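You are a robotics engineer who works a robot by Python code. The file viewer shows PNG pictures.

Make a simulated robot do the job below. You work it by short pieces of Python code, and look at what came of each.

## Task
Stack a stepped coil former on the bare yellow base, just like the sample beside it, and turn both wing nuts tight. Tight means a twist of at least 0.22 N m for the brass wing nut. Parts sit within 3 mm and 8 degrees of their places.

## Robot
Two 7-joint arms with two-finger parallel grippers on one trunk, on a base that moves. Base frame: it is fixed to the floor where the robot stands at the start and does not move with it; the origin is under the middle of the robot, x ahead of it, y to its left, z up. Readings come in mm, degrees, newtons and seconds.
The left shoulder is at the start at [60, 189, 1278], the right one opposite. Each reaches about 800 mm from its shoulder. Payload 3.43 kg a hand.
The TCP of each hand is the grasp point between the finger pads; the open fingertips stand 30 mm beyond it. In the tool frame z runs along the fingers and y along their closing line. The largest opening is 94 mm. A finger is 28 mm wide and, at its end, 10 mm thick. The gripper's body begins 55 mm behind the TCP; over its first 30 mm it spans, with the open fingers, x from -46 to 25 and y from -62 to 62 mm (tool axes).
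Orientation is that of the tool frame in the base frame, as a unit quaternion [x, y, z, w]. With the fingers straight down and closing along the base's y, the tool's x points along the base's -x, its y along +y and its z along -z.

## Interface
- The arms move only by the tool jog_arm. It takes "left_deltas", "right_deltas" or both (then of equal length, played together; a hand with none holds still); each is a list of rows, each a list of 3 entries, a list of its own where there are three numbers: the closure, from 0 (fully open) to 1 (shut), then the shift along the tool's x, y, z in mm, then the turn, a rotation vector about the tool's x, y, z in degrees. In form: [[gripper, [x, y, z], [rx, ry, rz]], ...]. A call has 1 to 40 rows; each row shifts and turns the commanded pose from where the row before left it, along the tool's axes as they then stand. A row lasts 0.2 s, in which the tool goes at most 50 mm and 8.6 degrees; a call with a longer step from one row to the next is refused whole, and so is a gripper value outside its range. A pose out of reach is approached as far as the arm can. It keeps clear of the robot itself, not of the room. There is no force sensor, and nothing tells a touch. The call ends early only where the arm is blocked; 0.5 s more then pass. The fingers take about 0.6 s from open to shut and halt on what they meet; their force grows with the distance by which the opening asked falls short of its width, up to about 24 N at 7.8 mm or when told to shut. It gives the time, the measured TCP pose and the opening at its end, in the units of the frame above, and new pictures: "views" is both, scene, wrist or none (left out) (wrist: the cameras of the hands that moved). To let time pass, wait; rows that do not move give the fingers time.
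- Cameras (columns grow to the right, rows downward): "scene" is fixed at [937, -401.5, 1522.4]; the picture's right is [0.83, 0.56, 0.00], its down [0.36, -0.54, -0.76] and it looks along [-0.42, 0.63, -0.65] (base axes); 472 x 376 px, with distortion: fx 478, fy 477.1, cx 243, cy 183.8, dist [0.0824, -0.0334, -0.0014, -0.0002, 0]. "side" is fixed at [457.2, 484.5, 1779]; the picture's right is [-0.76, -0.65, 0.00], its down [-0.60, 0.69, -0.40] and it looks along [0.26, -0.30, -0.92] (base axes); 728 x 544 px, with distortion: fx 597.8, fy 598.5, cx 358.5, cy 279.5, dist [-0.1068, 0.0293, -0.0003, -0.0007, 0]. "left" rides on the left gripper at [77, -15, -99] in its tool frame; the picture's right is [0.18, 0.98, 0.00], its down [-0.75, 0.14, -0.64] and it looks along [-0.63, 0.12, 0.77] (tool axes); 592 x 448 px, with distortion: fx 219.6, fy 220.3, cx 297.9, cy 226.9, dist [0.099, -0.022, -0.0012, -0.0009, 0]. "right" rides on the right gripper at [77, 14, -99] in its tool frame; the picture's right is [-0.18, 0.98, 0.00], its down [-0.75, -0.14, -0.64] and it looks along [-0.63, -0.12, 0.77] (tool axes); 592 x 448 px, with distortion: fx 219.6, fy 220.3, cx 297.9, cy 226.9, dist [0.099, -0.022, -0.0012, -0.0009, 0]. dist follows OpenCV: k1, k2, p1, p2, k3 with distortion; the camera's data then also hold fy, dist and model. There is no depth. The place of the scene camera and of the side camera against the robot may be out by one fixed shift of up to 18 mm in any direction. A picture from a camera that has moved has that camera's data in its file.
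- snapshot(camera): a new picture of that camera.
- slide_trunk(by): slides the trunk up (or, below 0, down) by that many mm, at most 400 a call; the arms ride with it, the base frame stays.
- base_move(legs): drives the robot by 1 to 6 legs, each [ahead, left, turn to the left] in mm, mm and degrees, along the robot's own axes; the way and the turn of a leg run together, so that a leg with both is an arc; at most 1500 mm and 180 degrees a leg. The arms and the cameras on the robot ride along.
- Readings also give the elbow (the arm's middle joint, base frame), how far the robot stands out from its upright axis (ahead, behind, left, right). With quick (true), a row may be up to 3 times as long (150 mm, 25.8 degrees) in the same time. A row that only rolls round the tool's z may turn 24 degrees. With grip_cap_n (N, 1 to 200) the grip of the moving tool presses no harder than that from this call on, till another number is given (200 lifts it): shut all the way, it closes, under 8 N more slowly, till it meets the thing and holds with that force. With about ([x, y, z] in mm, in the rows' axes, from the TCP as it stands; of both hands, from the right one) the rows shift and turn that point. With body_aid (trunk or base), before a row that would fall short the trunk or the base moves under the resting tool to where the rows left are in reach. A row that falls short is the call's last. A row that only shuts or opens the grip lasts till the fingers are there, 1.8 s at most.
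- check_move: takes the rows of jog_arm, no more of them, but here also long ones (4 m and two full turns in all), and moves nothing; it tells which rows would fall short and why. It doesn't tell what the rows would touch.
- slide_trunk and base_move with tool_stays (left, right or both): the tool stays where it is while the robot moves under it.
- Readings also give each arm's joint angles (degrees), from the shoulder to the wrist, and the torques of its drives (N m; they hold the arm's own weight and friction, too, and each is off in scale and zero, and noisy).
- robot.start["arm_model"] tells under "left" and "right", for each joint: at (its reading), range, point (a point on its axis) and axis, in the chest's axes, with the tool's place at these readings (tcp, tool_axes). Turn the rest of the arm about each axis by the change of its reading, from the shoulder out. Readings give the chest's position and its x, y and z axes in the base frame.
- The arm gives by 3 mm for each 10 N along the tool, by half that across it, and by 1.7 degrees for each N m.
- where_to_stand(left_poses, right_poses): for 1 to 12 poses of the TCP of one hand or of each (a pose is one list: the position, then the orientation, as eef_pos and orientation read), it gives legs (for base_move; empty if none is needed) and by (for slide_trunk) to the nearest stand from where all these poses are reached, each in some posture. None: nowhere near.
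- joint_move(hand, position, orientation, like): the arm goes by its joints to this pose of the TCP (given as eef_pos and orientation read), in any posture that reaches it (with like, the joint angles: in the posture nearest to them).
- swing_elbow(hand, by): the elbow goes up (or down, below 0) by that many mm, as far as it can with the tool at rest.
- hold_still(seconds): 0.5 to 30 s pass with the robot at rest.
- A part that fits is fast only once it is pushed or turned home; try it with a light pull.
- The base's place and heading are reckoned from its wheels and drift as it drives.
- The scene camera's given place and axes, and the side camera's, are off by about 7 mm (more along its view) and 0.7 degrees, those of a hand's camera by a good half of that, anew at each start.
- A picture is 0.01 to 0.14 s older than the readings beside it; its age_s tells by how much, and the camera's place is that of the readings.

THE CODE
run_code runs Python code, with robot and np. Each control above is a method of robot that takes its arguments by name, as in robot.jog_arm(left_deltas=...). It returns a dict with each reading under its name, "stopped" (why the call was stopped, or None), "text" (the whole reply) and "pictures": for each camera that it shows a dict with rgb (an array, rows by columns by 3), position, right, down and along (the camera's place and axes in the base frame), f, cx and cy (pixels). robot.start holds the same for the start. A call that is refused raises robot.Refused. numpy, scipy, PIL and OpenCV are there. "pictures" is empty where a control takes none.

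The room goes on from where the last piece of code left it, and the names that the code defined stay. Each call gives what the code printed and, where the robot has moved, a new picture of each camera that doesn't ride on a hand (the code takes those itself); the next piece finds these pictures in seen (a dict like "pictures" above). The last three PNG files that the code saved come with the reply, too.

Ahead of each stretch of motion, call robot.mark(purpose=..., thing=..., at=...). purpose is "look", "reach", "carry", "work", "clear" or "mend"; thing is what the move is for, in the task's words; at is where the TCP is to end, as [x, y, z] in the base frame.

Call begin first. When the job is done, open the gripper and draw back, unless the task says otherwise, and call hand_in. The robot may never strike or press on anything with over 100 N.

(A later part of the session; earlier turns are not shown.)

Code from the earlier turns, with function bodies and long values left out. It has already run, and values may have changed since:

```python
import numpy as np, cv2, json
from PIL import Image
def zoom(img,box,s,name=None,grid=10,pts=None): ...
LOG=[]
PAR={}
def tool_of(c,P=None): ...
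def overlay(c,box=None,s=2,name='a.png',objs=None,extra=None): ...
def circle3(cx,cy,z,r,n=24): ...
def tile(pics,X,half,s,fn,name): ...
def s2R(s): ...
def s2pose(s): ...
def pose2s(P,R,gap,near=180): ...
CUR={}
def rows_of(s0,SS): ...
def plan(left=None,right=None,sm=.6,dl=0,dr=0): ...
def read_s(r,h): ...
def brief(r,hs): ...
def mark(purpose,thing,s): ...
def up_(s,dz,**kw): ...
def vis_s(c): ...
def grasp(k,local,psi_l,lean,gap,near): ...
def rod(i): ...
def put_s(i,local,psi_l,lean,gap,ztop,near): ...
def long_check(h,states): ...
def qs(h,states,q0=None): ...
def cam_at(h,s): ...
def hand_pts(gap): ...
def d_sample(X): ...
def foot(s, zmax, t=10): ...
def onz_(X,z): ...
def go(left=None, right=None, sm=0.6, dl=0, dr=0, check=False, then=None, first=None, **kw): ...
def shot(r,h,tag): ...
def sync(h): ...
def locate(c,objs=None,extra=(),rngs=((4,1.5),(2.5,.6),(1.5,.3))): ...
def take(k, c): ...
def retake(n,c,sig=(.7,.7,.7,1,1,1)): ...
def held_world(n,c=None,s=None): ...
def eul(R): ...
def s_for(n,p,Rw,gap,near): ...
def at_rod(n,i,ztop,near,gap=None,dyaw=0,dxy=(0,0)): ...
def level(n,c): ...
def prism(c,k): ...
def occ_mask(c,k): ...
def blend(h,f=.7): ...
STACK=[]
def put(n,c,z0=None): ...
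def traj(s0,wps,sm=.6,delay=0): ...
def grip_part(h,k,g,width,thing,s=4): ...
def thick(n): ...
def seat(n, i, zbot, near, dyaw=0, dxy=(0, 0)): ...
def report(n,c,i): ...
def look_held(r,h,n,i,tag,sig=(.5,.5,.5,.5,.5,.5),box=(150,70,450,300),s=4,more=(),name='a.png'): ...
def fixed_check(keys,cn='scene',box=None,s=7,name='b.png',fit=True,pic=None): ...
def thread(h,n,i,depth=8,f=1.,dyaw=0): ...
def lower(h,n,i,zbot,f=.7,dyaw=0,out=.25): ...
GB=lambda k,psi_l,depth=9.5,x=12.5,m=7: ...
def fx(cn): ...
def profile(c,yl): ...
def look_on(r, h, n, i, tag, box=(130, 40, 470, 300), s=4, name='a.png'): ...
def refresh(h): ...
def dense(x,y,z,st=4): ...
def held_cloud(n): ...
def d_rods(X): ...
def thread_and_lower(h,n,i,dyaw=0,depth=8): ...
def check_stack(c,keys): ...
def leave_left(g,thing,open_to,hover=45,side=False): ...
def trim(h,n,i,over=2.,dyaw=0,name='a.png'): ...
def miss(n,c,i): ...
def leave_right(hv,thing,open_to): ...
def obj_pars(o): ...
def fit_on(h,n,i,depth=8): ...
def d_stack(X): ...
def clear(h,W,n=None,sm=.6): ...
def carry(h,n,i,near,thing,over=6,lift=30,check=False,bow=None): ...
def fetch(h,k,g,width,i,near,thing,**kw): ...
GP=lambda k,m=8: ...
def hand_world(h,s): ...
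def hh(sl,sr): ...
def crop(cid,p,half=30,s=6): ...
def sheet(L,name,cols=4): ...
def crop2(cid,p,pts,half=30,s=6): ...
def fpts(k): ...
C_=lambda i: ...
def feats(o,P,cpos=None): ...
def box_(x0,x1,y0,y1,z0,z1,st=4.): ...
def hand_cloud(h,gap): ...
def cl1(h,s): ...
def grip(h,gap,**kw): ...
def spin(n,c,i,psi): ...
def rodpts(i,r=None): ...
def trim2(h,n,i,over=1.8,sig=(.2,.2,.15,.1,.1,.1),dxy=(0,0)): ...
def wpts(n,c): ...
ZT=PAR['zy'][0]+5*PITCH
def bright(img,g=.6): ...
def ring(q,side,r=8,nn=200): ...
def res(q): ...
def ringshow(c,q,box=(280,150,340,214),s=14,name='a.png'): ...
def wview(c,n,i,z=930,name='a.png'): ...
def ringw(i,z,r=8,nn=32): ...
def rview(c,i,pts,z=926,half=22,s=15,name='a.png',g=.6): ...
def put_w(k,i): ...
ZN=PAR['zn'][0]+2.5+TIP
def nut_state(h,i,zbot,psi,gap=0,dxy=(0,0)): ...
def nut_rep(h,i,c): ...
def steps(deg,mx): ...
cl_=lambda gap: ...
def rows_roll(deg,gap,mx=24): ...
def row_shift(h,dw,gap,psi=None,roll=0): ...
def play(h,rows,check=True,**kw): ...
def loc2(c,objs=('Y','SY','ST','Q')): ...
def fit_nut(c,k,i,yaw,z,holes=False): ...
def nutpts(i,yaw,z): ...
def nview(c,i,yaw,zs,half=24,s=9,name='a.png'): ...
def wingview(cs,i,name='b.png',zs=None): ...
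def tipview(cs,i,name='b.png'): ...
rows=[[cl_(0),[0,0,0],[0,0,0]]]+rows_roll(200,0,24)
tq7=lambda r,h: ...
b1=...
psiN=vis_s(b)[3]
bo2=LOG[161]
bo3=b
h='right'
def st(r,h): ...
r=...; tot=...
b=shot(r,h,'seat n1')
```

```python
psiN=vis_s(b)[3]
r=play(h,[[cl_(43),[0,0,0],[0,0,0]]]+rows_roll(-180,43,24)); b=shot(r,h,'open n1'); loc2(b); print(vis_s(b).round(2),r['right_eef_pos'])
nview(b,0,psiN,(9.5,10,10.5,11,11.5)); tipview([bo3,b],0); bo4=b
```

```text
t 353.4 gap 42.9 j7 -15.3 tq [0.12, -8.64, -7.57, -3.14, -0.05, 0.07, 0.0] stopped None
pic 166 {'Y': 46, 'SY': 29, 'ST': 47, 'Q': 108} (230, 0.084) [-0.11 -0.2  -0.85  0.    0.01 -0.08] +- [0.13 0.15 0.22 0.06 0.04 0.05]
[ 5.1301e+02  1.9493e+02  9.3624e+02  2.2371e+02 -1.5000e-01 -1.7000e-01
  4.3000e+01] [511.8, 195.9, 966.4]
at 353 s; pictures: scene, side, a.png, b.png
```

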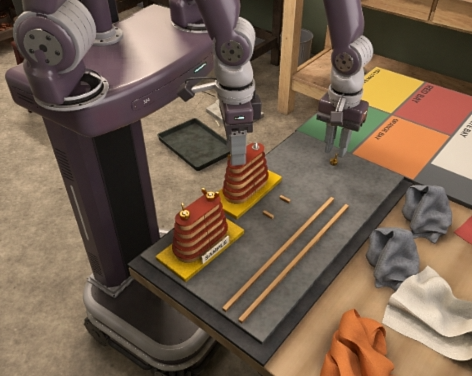

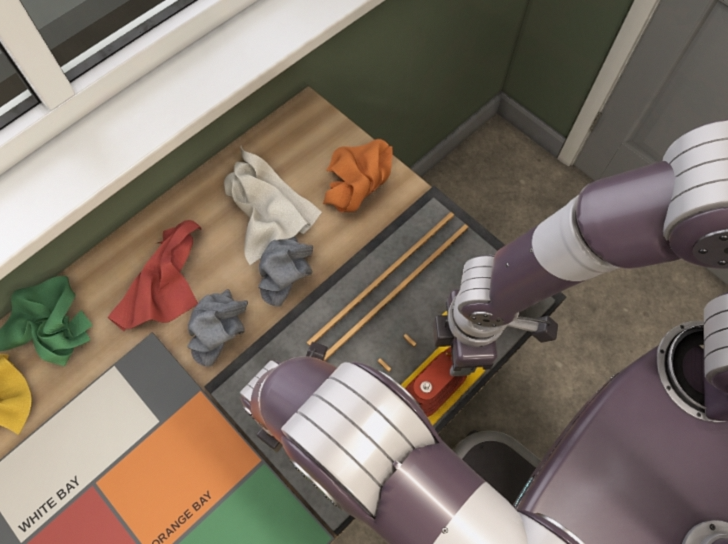

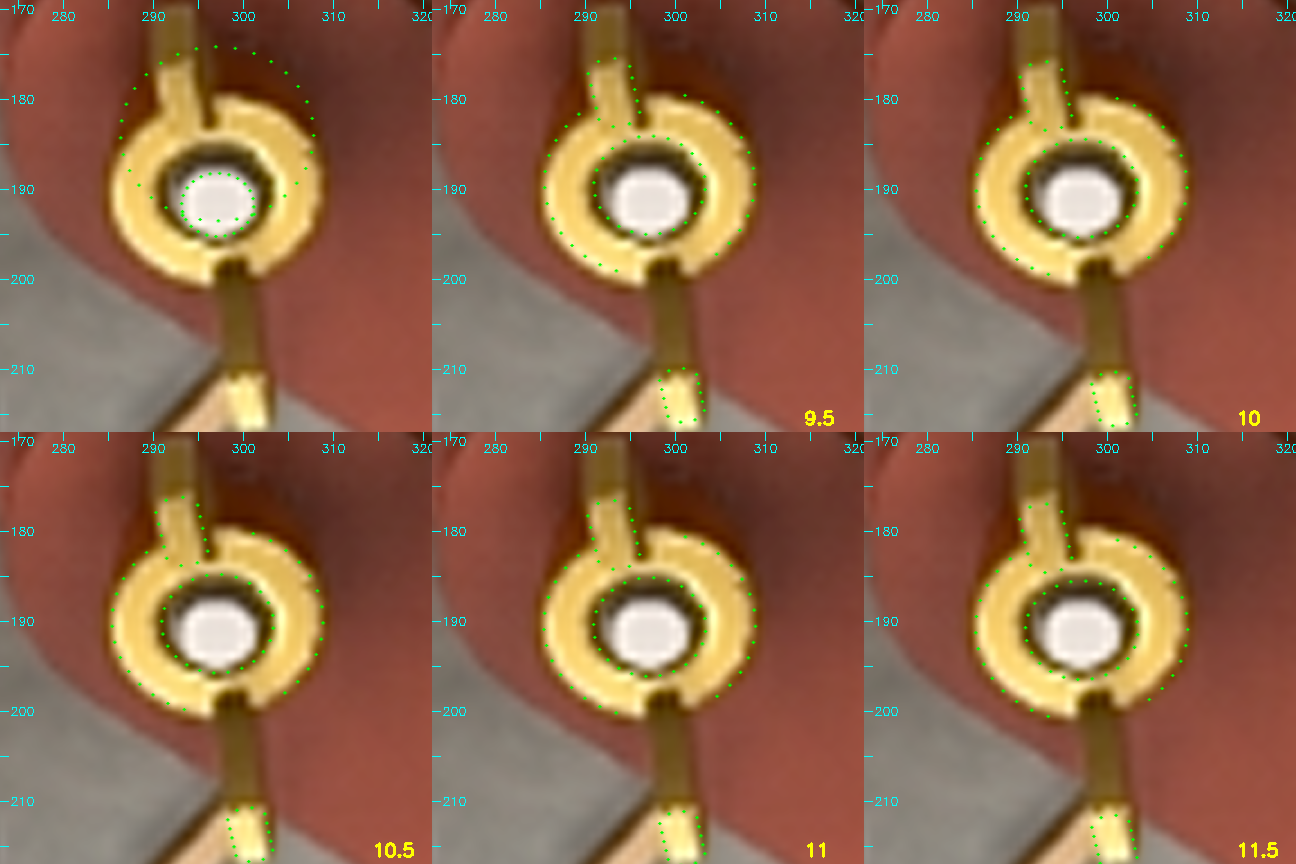

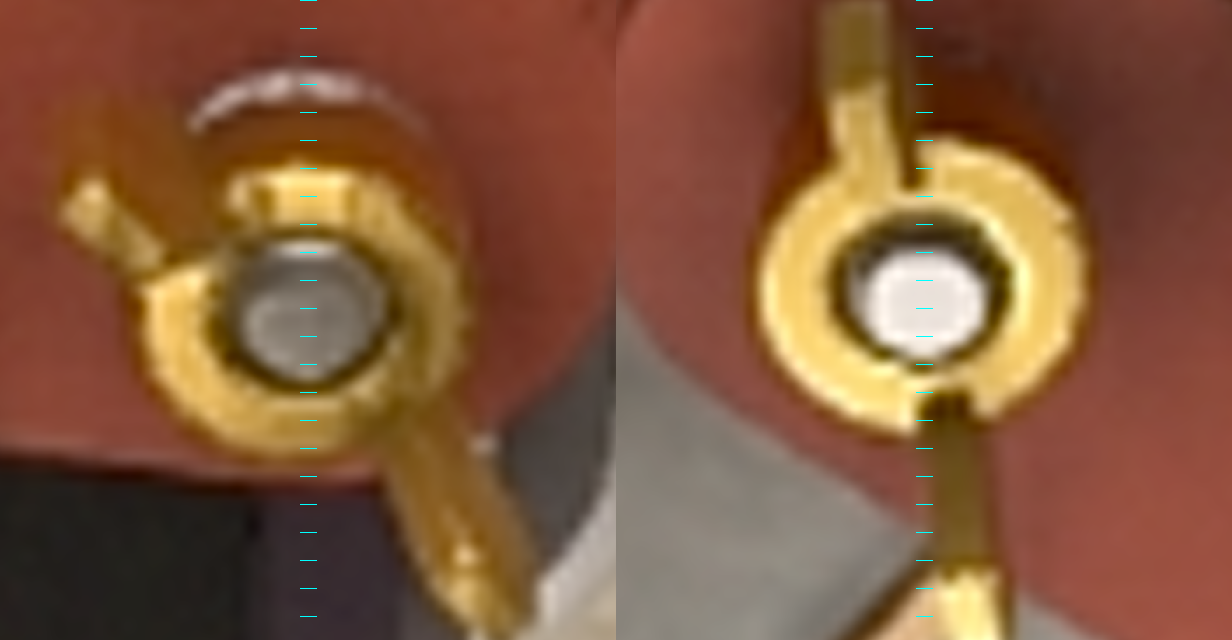

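```python
r=play(h,[row_shift(h,[.5,-.3,-.8],43),[cl_(0),[0,0,0],[0,0,0]]]+rows_roll(15,0,15),grip_cap_n=16); tot=15
while tot<180 and r['right_finger_gap']<3.3 and abs(tq7(r,h)+.05)<.17:
    d=min(20,180-tot); r=play(h,rows_roll(d,0,10)); tot+=d
b=shot(r,h,'seat n1'); loc2(b); print(tot,vis_s(b).round(2),(vis_s(b)-CUR[h]).round(2))
overlay(b,(200,90,400,260),6,'a.png')
```

```text
t 356.2 gap 2.6 j7 0.5 tq [-0.01, -9.7, -8.69, -4.15, -0.13, -0.4, -0.04] stopped None
t 357.0 gap 2.6 j7 20.8 tq [0.45, -10.22, -8.63, -3.56, -0.05, 0.03, -0.09] stopped None
t 358.0 gap 2.6 j7 40.2 tq [1.16, -10.46, -8.66, -3.75, -0.37, -0.17, -0.05] stopped None
t 359.1 gap 2.6 j7 60.5 tq [-0.07, -9.97, -8.86, -3.77, -0.11, -0.05, -0.04] stopped None
t 359.9 gap 2.6 j7 80.1 tq [0.22, -10.11, -9.09, -3.78, -0.29, 0.0, 0.01] stopped None
t 360.7 gap 2.6 j7 100.6 tq [-0.18, -10.72, -8.53, -3.6, -0.11, -0.11, -0.06] stopped None
t 361.4 gap 2.6 j7 120.6 tq [0.44, -10.76, -8.65, -3.61, -0.12, -0.19, -0.02] stopped None
t 362.2 gap 2.6 j7 140.3 tq [0.59, -10.49, -8.66, -3.23, -0.2, -0.06, 0.05] stopped None
t 362.9 gap 2.6 j7 159.6 tq [-0.04, -10.15, -8.85, -4.01, -0.27, 0.07, -0.05] stopped None
t 363.4 gap 2.6 j7 164.7 tq [-0.79, -10.89, -8.66, -3.34, 0.07, -0.2, 0.02] stopped None
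pic 167 {'Y': 42, 'SY': 39, 'ST': 40, 'Q': 53} (174, 0.151) [ 0.24 -0.07  0.33  0.06  0.04  0.13] +- [0.15 0.19 0.16 0.06 0.05 0.04]
180 [ 5.1446e+02  1.9533e+02  9.3470e+02  4.4060e+01  1.0000e-01 -5.0000e-02
  0.0000e+00] [ 1.13  1.76  1.04  0.06  0.1  -0.05  0.  ]
at 363 s; pictures: scene, side, a.png
```

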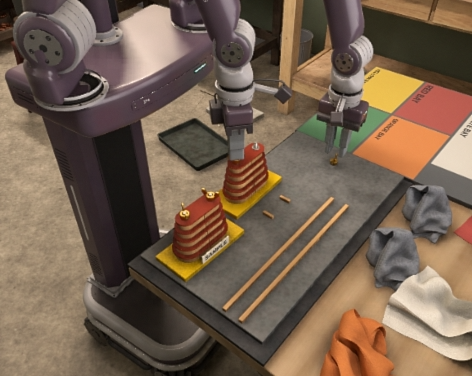

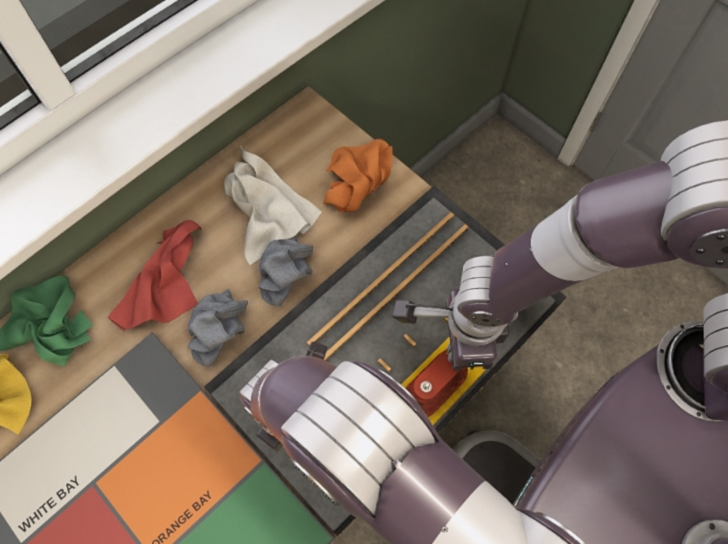

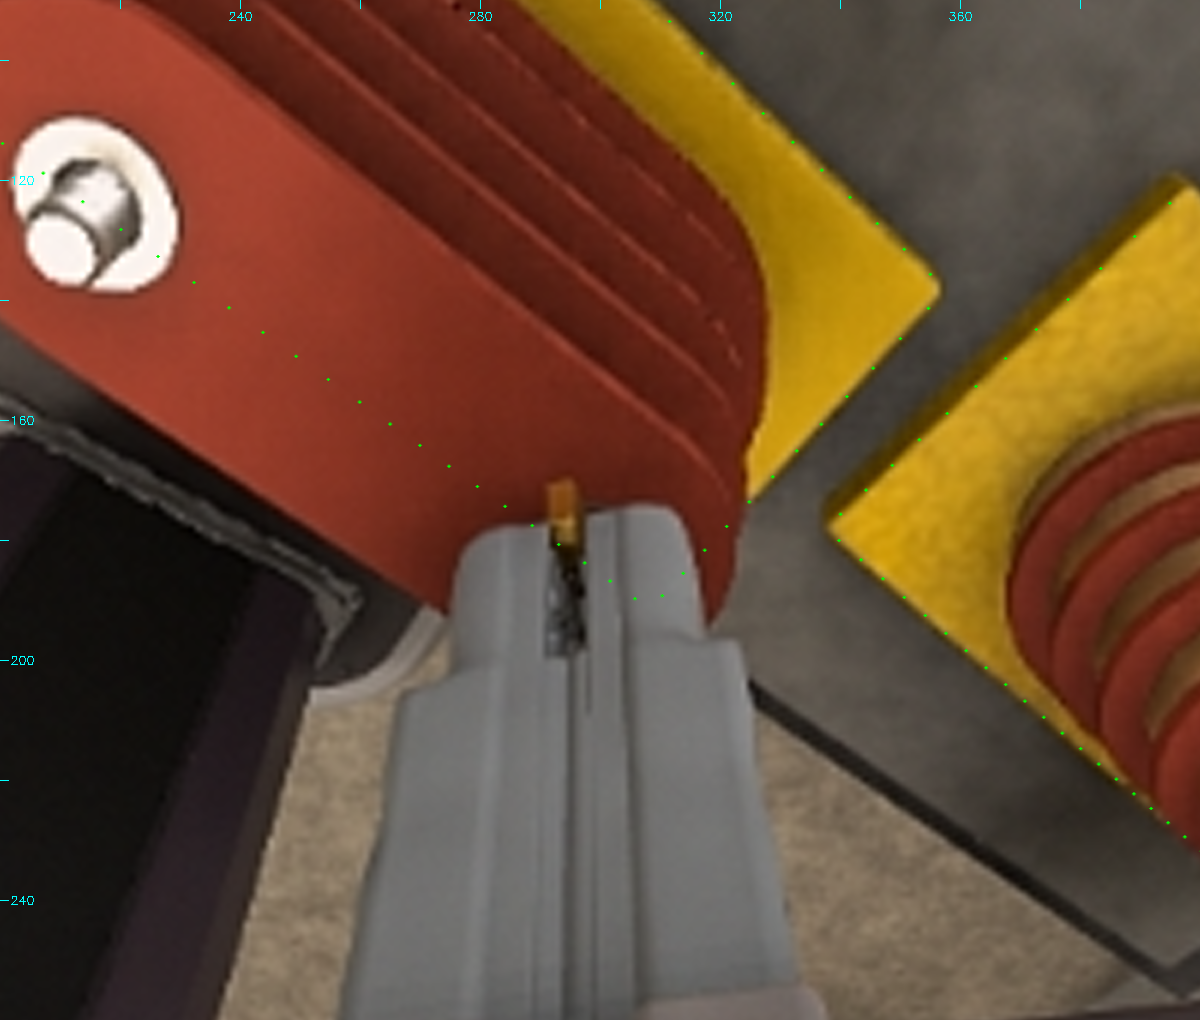

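```python
psiN=vis_s(b)[3]
r=play(h,[[cl_(43),[0,0,0],[0,0,0]]]+rows_roll(-330,43,24)); b=shot(r,h,'open n1'); loc2(b); print(vis_s(b).round(2),r['right_eef_pos'])
nview(b,0,psiN,(9,9.7,10.4,11,11.7)); tipview([bo3,b],0); bo5=b
```

```text
t 367.8 gap 42.6 j7 -165.1 tq [0.23, -8.88, -7.14, -2.85, -0.03, -0.06, -0.06] stopped None
pic 168 {'Y': 41, 'SY': 37, 'ST': 60} (138, 0.299) [ 0.86 -0.65  0.09  0.02 -0.05  0.09] +- [0.17 0.19 0.19 0.06 0.06 0.05]
[5.1445e+02 1.9448e+02 9.3433e+02 3.7368e+02 5.5000e-01 6.0000e-02
 4.3000e+01] [512.7, 195.4, 964.4]
at 368 s; pictures: scene, side, a.png, b.png
```

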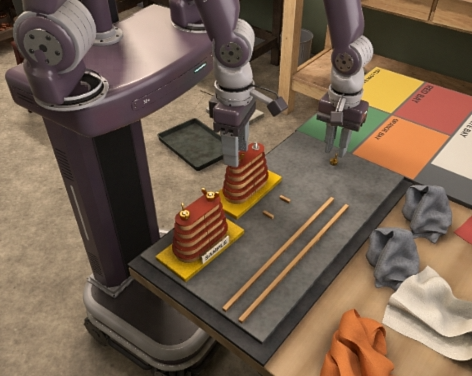

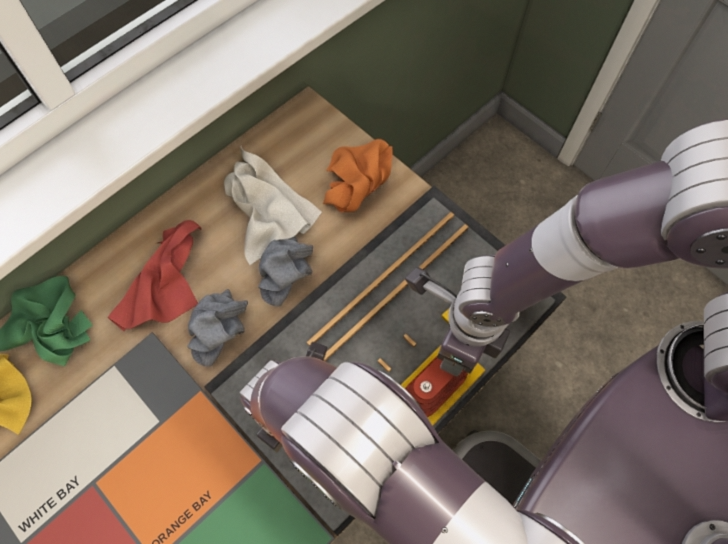

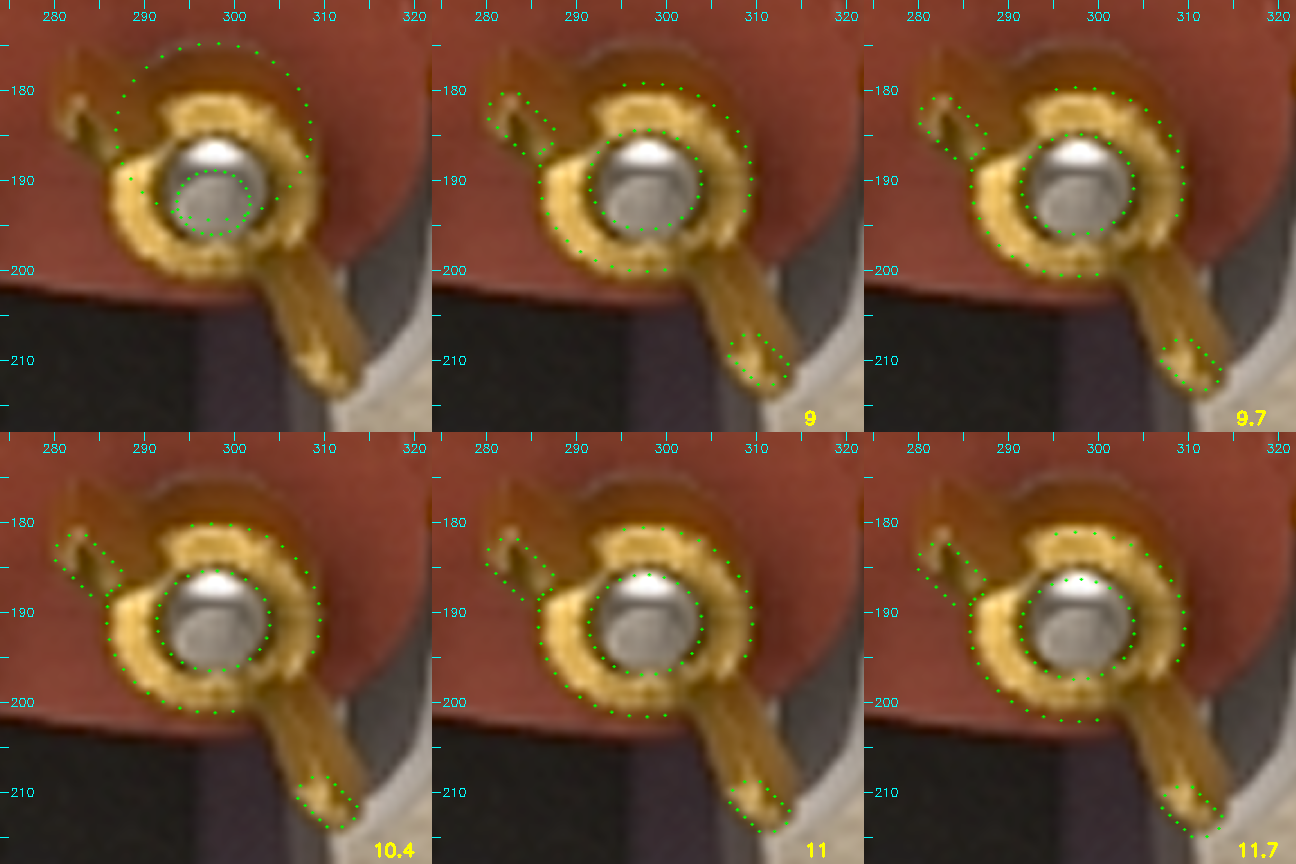

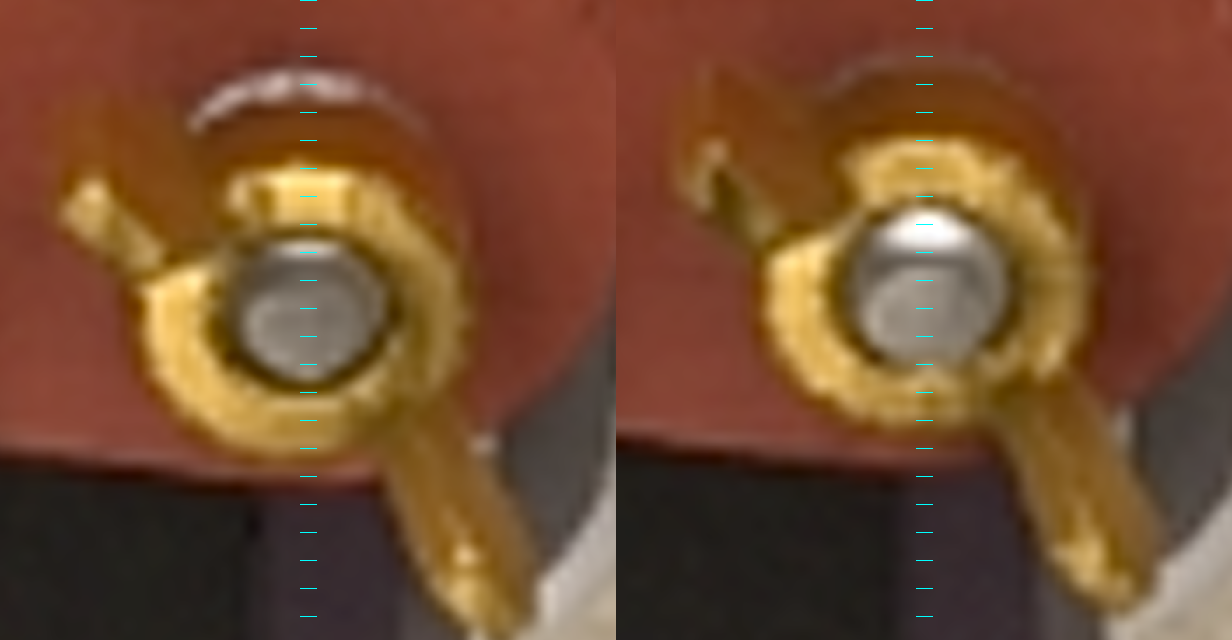

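```python
r=play(h,[row_shift(h,[0,0,.7],43),[cl_(0),[0,0,0],[0,0,0]]]); tot=0
while tot<330 and r['right_finger_gap']<3.3 and abs(tq7(r,h)+.05)<.16:
    d=min(22,330-tot); r=play(h,rows_roll(d,0,11)); tot+=d
b=shot(r,h,'seat n1'); loc2(b); print(tot,vis_s(b).round(2),(vis_s(b)-CUR[h]).round(2))
overlay(b,(200,90,400,260),6,'a.png')
```

```text
t 370.1 gap 2.4 j7 -164.6 tq [-0.79, -9.56, -8.1, -3.88, 0.08, -0.39, -0.1] stopped None
t 371.0 gap 2.4 j7 -142.3 tq [-0.13, -8.77, -8.01, -3.96, -0.05, -0.53, -0.1] stopped None
t 371.7 gap 2.4 j7 -120.4 tq [0.58, -10.26, -8.43, -4.1, -0.04, -0.72, -0.07] stopped None
t 372.5 gap 2.4 j7 -98.2 tq [-0.88, -8.94, -7.81, -3.06, 0.17, 0.05, -0.03] stopped None
t 373.2 gap 2.4 j7 -76.0 tq [-1.09, -9.44, -8.49, -4.06, 0.02, -0.48, 0.0] stopped None
t 374.1 gap 2.4 j7 -53.3 tq [-0.87, -10.01, -9.05, -4.15, -0.05, -0.17, 0.02] stopped None
t 374.9 gap 2.4 j7 -31.8 tq [-0.68, -9.99, -8.79, -3.72, 0.02, 0.09, -0.06] stopped None
t 375.8 gap 2.4 j7 -11.6 tq [0.34, -9.31, -8.12, -3.28, -0.09, 0.04, 0.11] stopped None
pic 169 {'Y': 46, 'SY': 30, 'ST': 48, 'Q': 124} (248, 0.1) [-0.28  0.24 -0.19 -0.02 -0.01  0.03] +- [0.13 0.13 0.19 0.04 0.03 0.04]
154 [ 5.1386e+02  1.9441e+02  9.3435e+02  2.2009e+02 -7.0000e-02 -2.0000e-02
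  0.0000e+00] [ 0.53  0.84 -0.01  0.09 -0.07 -0.02  0.  ]
at 376 s; pictures: scene, side, a.png
```

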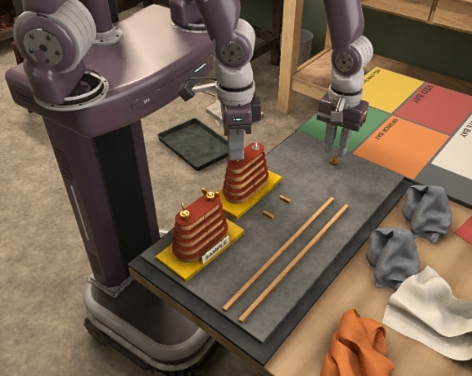

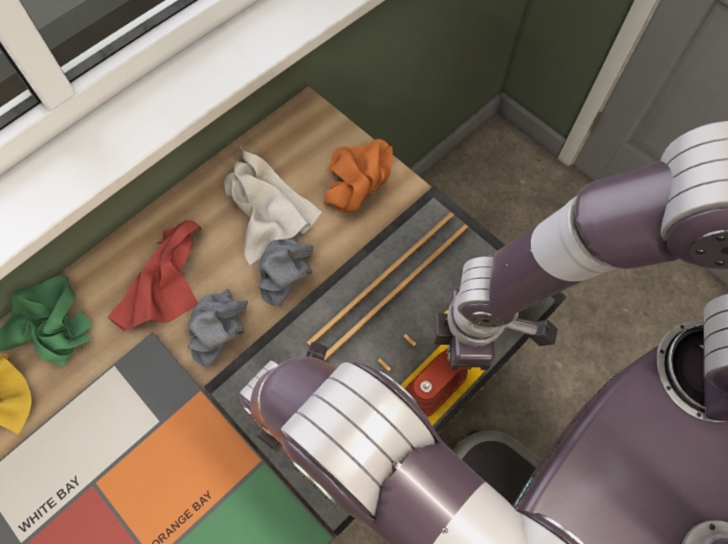

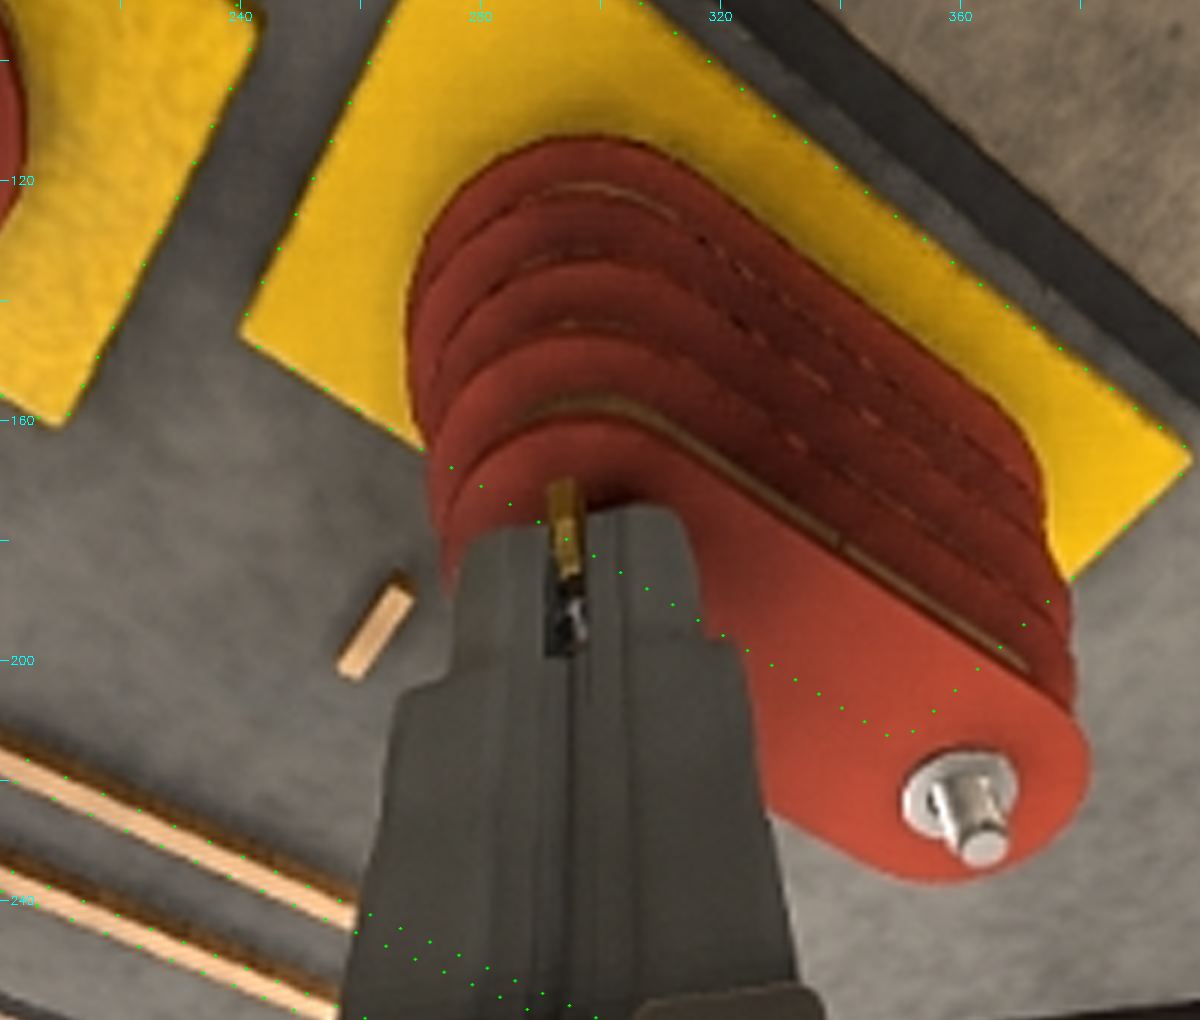

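```python
s_=robot.snapshot(camera='right'); print([k for k in s_.keys()])
def tqs(h,k=6):
    v=[]
    for _ in range(k):
        s_=robot.snapshot(camera=h)
        if h+'_joint torques' not in s_: s_=robot.hold_still(seconds=.5)
        v.append(s_[h+'_joint torques'][6])
    return np.array(v),s_
v,s_=tqs('right',4); print(v,s_['time_s'],s_['right_finger_gap'],s_['right_joint angles'])
```

```text
['stopped', 'text', 'taken', 'pictures']
[ 0.06  0.    0.01 -0.01] 377.8 2.4 [-28.6, 10.8, 35.8, 112.5, 0.2, 20.6, -11.6]
at 378 s; pictures: scene, side
```

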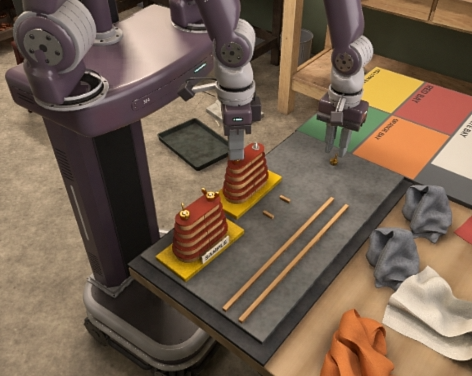

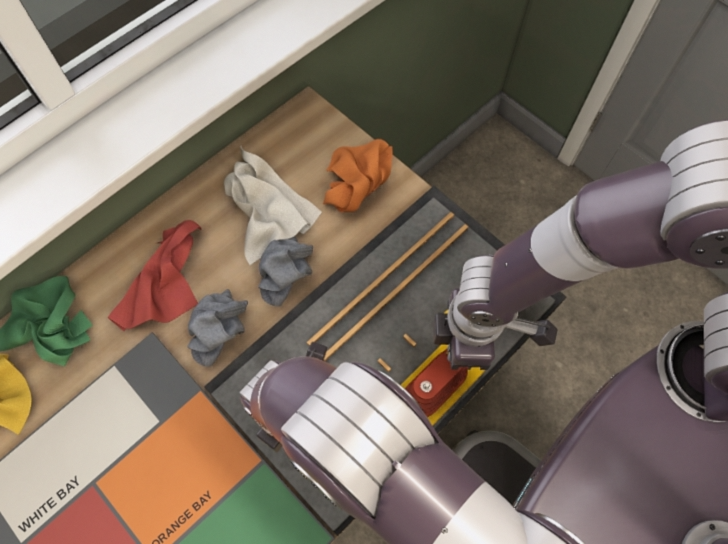

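```python
Z7={'right':-.055,'left':.16}
tot=0
while tot<170:
    r=play(h,rows_roll(14,0,7)); tot+=14
    if r['right_finger_gap']>3.2 or tq7(r,h)-Z7[h]>.24: break
v,s_=tqs('right',2); print(tot,v-Z7[h],s_['right_finger_gap'])
b=shot(r,h,'seat n1'); loc2(b); print(tot,vis_s(b).round(2),(vis_s(b)-CUR[h]).round(2))
overlay(b,(200,90,400,260),6,'a.png')
```

```text
t 378.6 gap 2.4 j7 2.3 tq [0.57, -9.8, -7.75, -3.02, 0.24, -0.01, 0.23] stopped None
14 [0.195 0.205] 2.4
pic 170 {'Y': 46, 'SY': 47, 'ST': 57, 'Q': 103} (253, 0.165) [-0.12  0.4   0.59 -0.03  0.11  0.06] +- [0.16 0.14 0.18 0.04 0.04 0.04]
14 [ 5.1371e+02  1.9451e+02  9.3428e+02  2.0610e+02 -1.2000e-01 -1.7000e-01
  0.0000e+00] [ 0.38  0.94 -0.08  0.1  -0.12 -0.17  0.  ]
at 380 s; pictures: scene, side, a.png
```

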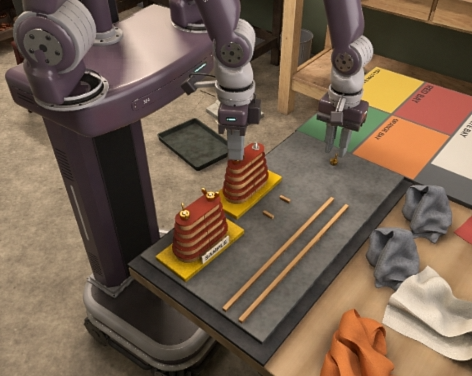

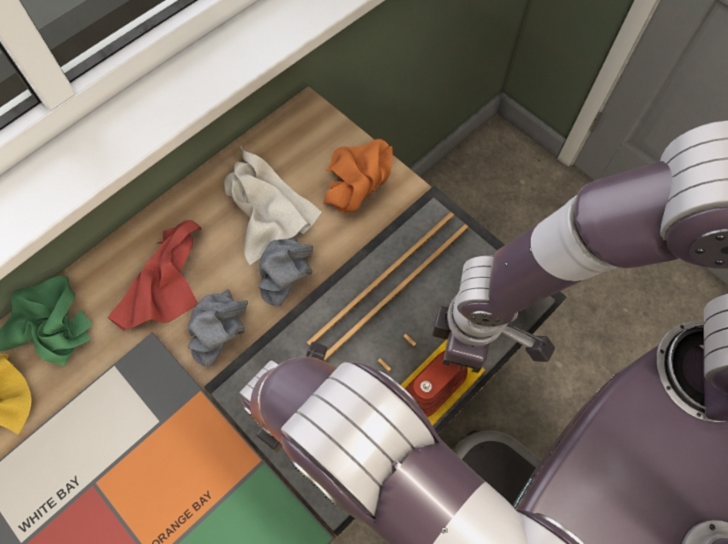

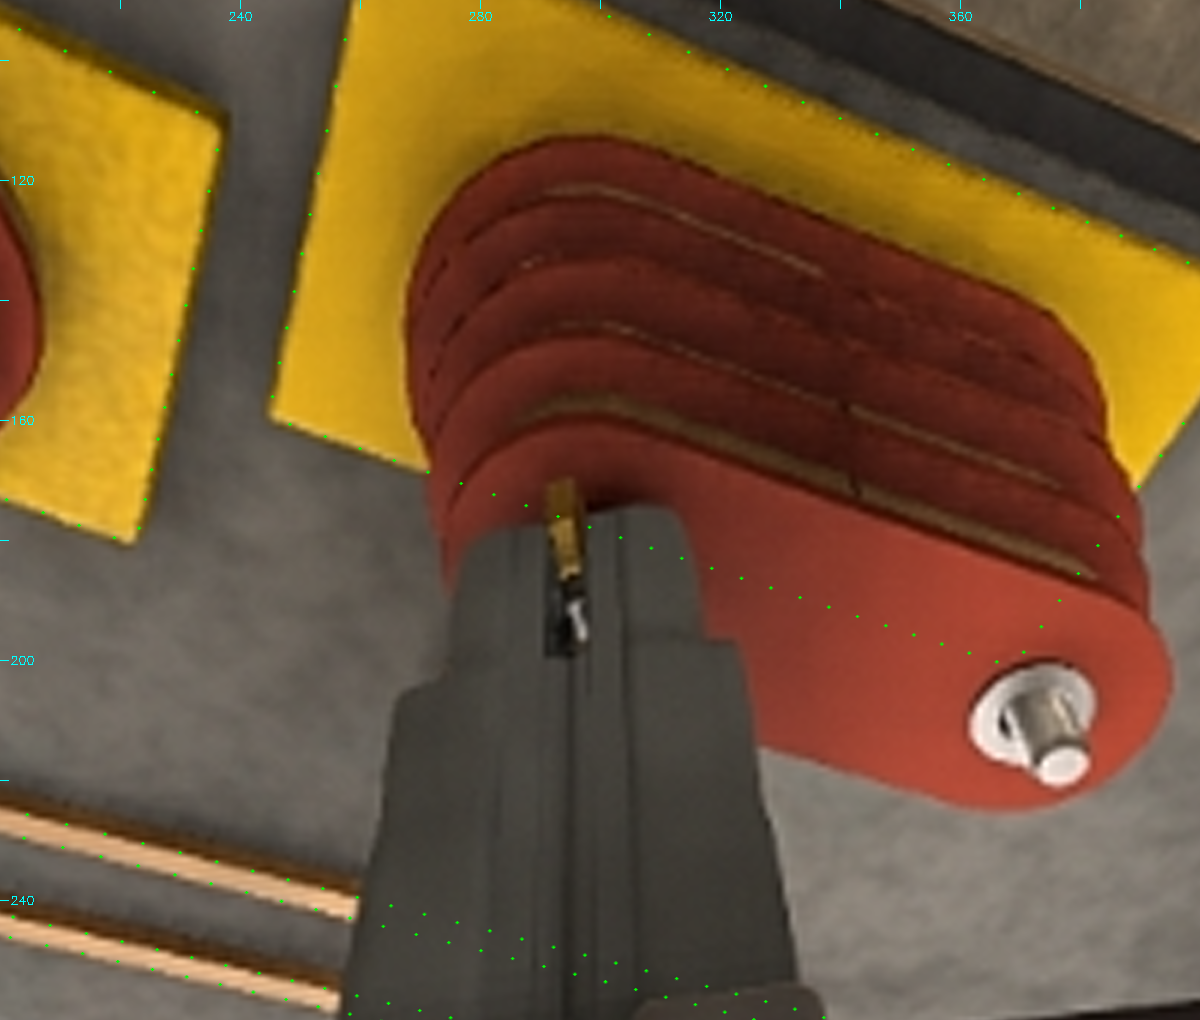

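```python
r=play(h,rows_roll(13,0,4.5)); v,s_=tqs('right',3); print(np.r_[tq7(r,h),v]-Z7[h],s_['right_finger_gap'])
b=shot(r,h,'tight n1'); loc2(b); print(vis_s(b).round(2),(vis_s(b)-CUR[h]).round(2))
overlay(b,(200,90,400,260),6,'a.png')
```

```text
t 380.7 gap 3.0 j7 14.7 tq [0.85, -9.92, -8.71, -4.38, 0.3, -0.53, 0.41] stopped None
[0.465 0.405 0.375 0.405] 2.8
pic 171 {'Y': 42, 'SY': 47, 'ST': 74, 'Q': 92} (255, 0.15) [-0.1   0.7   0.5   0.06  0.09  0.03] +- [0.14 0.16 0.15 0.05 0.04 0.04]
[ 5.1340e+02  1.9478e+02  9.3437e+02  1.9365e+02  1.0000e-02 -1.6000e-01
  0.0000e+00] [ 0.08  1.21  0.01  0.65  0.01 -0.16  0.  ]
at 382 s; pictures: scene, side, a.png
```

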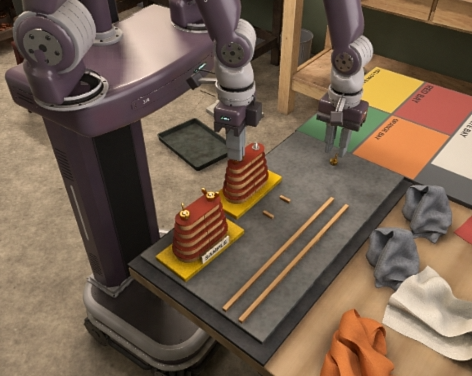

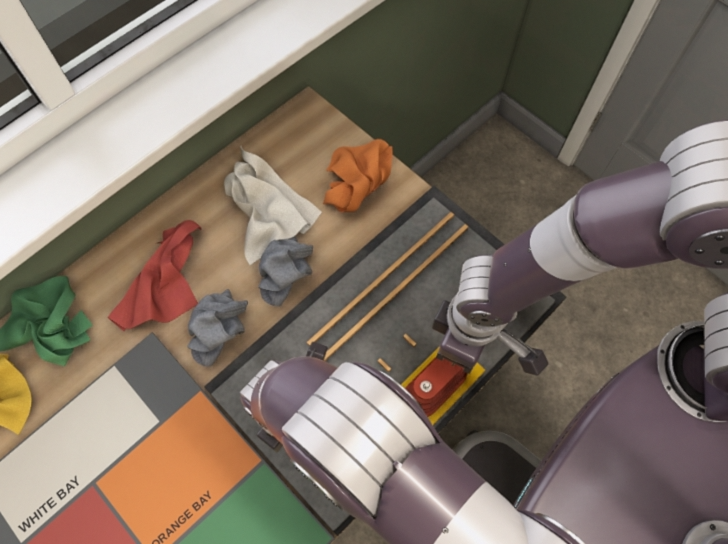

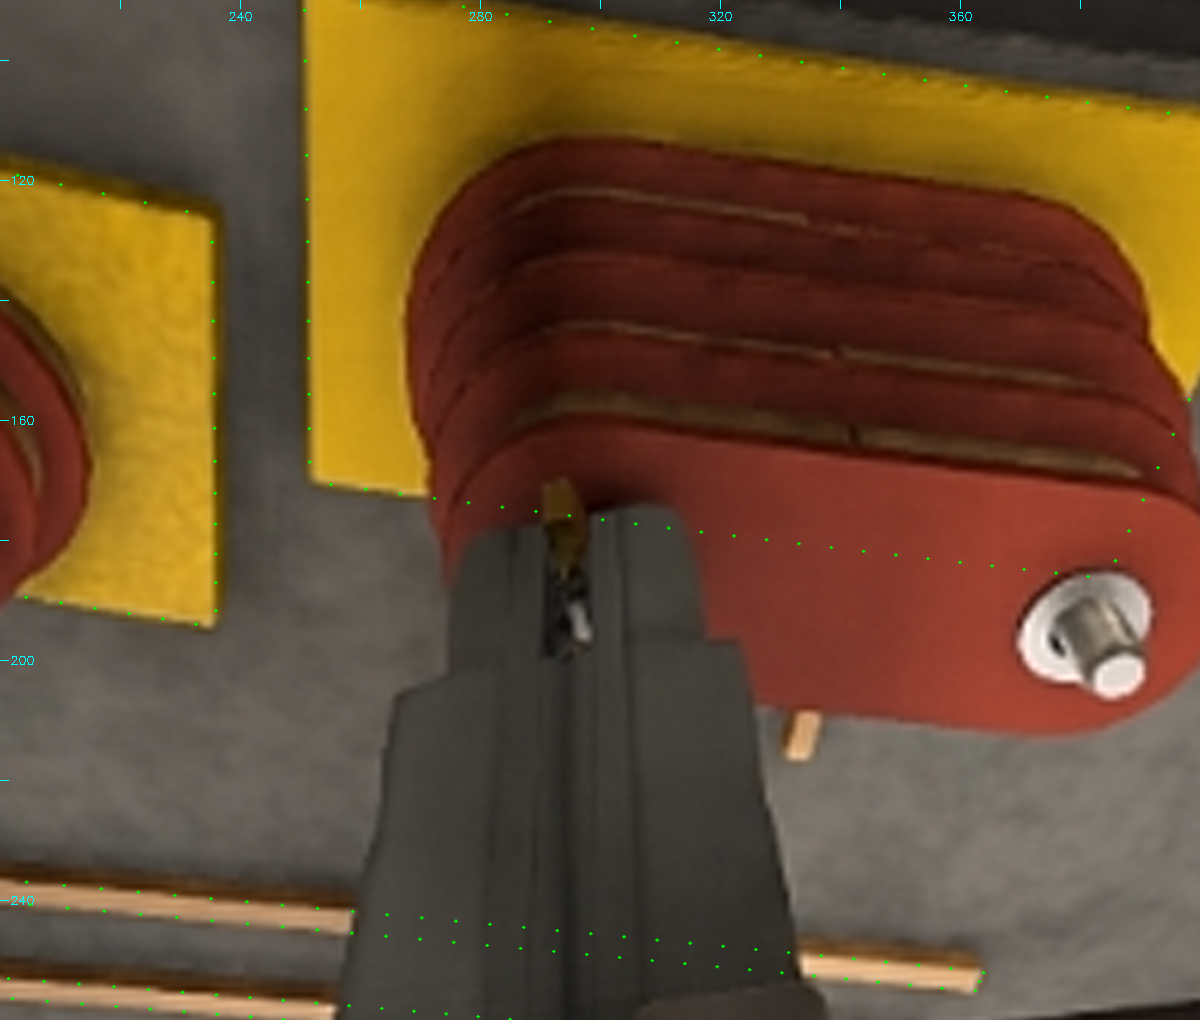

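```python
mark('clear','right wing nut',np.array([580,-30,1000,190,0,0,43.]))
r=play(h,[[cl_(43),[0,0,0],[0,0,0]]],grip_cap_n=200); b=shot(r,h,'done n1'); loc2(b); print(vis_s(b).round(2))
fit_nut(b,'s_n1',0,195.,ZT+9.3,holes=False); N1=(PAR['s_n1'].copy(),PAR['zs_n1'].copy()); bdone=b
Image.fromarray(zoom(b.rgb,(130,40,470,300),4)).save('b.png')
```

```text
t 382.9 gap 42.8 j7 17.0 tq [-0.26, -9.4, -7.19, -2.79, -0.12, 0.0, -0.02] stopped None
pic 172 {'Y': 42, 'SY': 48, 'ST': 74, 'Q': 88} (252, 0.133) [-0.54  0.67  0.79  0.05  0.06  0.01] +- [0.12 0.17 0.15 0.05 0.04 0.04]
[ 5.1401e+02  1.9453e+02  9.3501e+02  1.9269e+02 -3.5000e-01  1.1000e-01
  4.3000e+01]
nut [0.27 0.01] yaw 195.1 hub top over plate [9.11] bottom over tip [-12.65] n 51 0.31 [0.65]
at 383 s; pictures: scene, side, a.png, b.png
```

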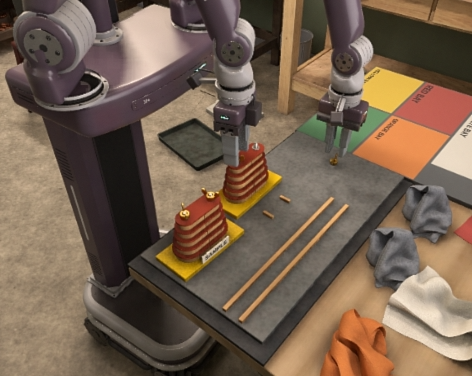

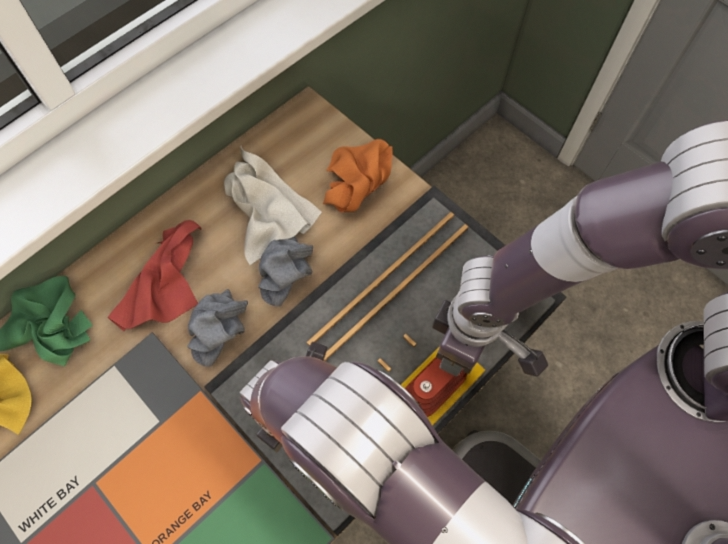

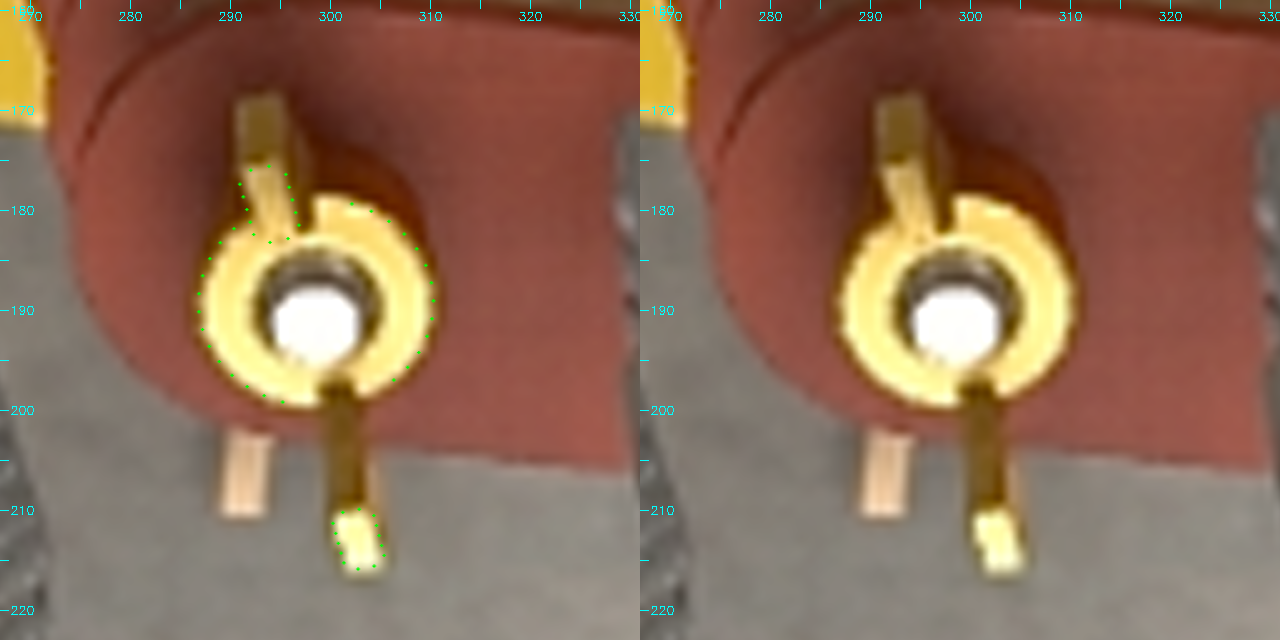

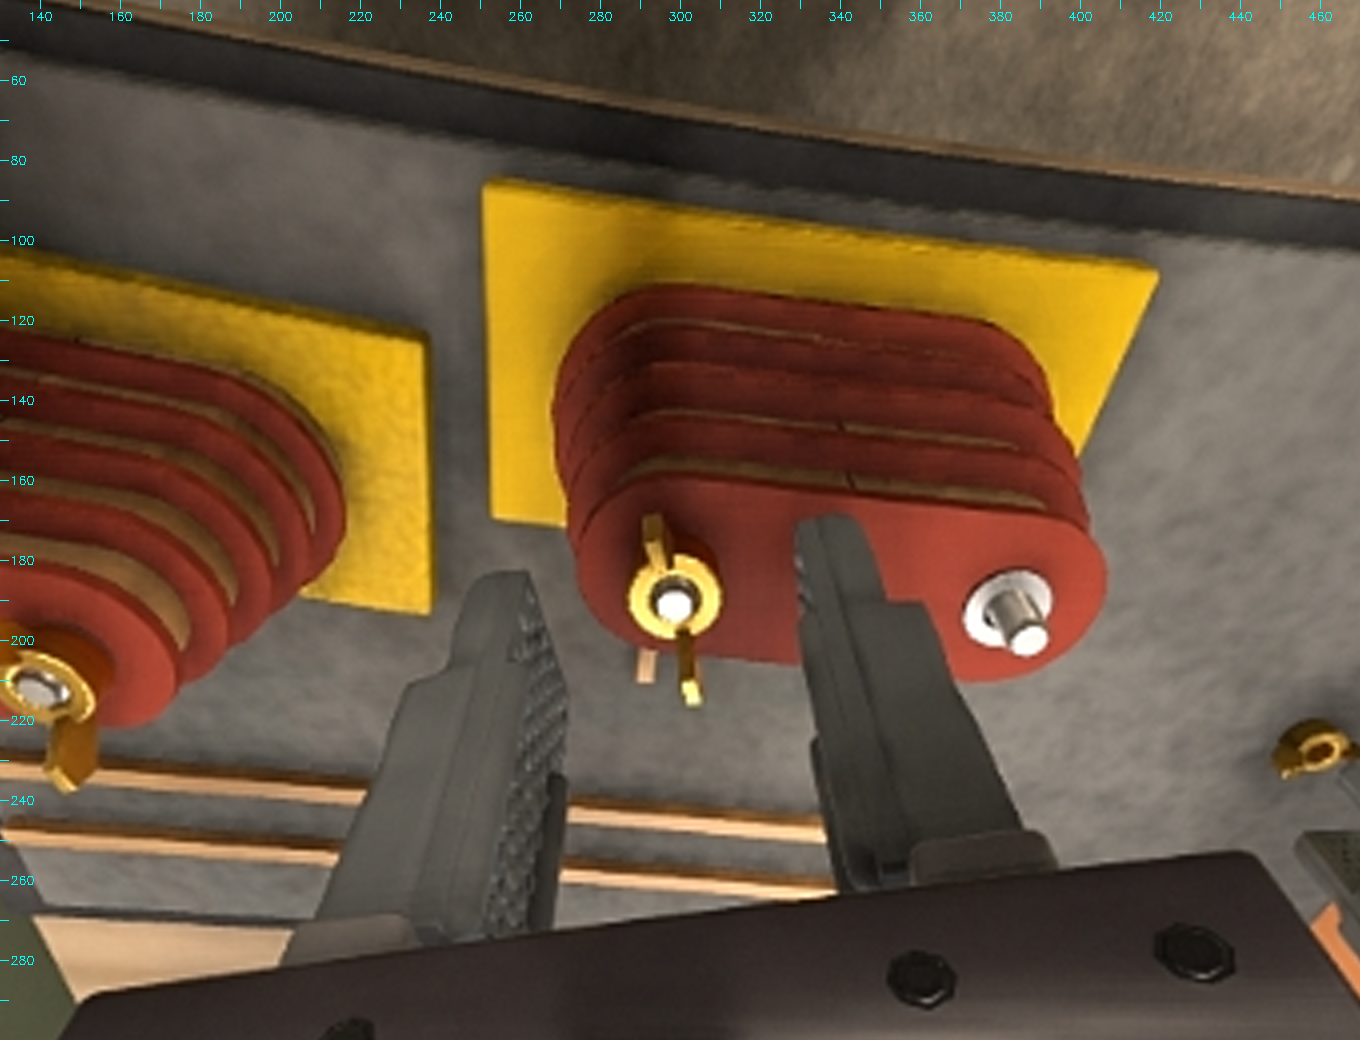

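```python
STACK.append('s_n1')
h='right'; sync(h); c0=CUR[h].copy(); REST=np.array([610,-20,1000,240,0,0,43.])
W=[(up_(c0,16),70),(np.array([530,165,985,200,0,0,43.]),170),(REST,200)]
T_=traj(CUR[h],W,.5); print(np.array([cl1(h,s) for s in T_]).T.round(0))
mark('clear','right wing nut',REST)
r=go(right=W,sm=.5,views='wrist'); b=shot(r,h,'rest')
h='left'; a=refresh(h); sync(h)
gn2=np.r_[PAR['n2'][:2],ZN,PAR['n2'][2]+180,0,0,16]
mark('reach','left wing nut',gn2)
r=go(left=[(up_(gn2,8),50),(gn2,20)],sm=.4,views='wrist',grip_cap_n=200); a=shot(r,h,'at n2'); locate(a); print('hand off',(vis_s(a)-CUR[h])[:6].round(2))
P,Rt=tool_of(a); nin=Rt.T@(np.r_[PAR['n2'][:2],PAR['zn'][0]]-P); print('nut in tool',nin.round(2))
overlay(a,(255,145,350,235),11,'a.png')
Image.fromarray(zoom(b.rgb,(130,0,470,280),4)).save('b.png')
```

```text
[[ 18.  20.  29.  46.  62.  86. 116. 148. 182. 205. 209.]
 [ 62.  64.  58.  50.  47.  50.  53.  55.  60.  68.  70.]
 [  0.   2.  19.  38.  48.  70.  99. 132. 166. 189. 192.]]
t 385.6 right off [-0.2 -0.4 -0.6  0.1  0.2 -0.2] gap 42.8 q [11.3, 14.5, 25.7, 100.7, 0.1, 39.4, -71.4] tq [-0.46, -10.97, -8.17, -3.88, -0.17, -0.05, 0.0] chest z 1169.7
pic 174 {'M': 32, 'n2': 68} (100, 0.243) [ 0.52 -0.61  0.2  -0.02 -0.04 -0.  ] +- [0.11 0.17 0.26 0.08 0.07 0.07]
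t 386.8 left off [-1.3  1.2 -0.3 -0.2  0.  -0. ] gap 16.5 q [-0.5, 37.7, 34.8, 88.9, 0.4, 18.7, 94.1] tq [1.39, -14.17, -8.89, -1.48, 0.05, -0.04, 0.17] chest z 1169.7
pic 175 {'M': 33, 'n2': 37} (70, 0.147) [-0.21  0.14  0.16  0.    0.    0.01] +- [0.1  0.16 0.21 0.07 0.06 0.07]
hand off [-0.75  0.44 -0.06 -0.12  0.08 -0.05]
nut in tool [ 0.48 -0.72 34.87]
at 387 s; pictures: scene, side, a.png, b.png
```

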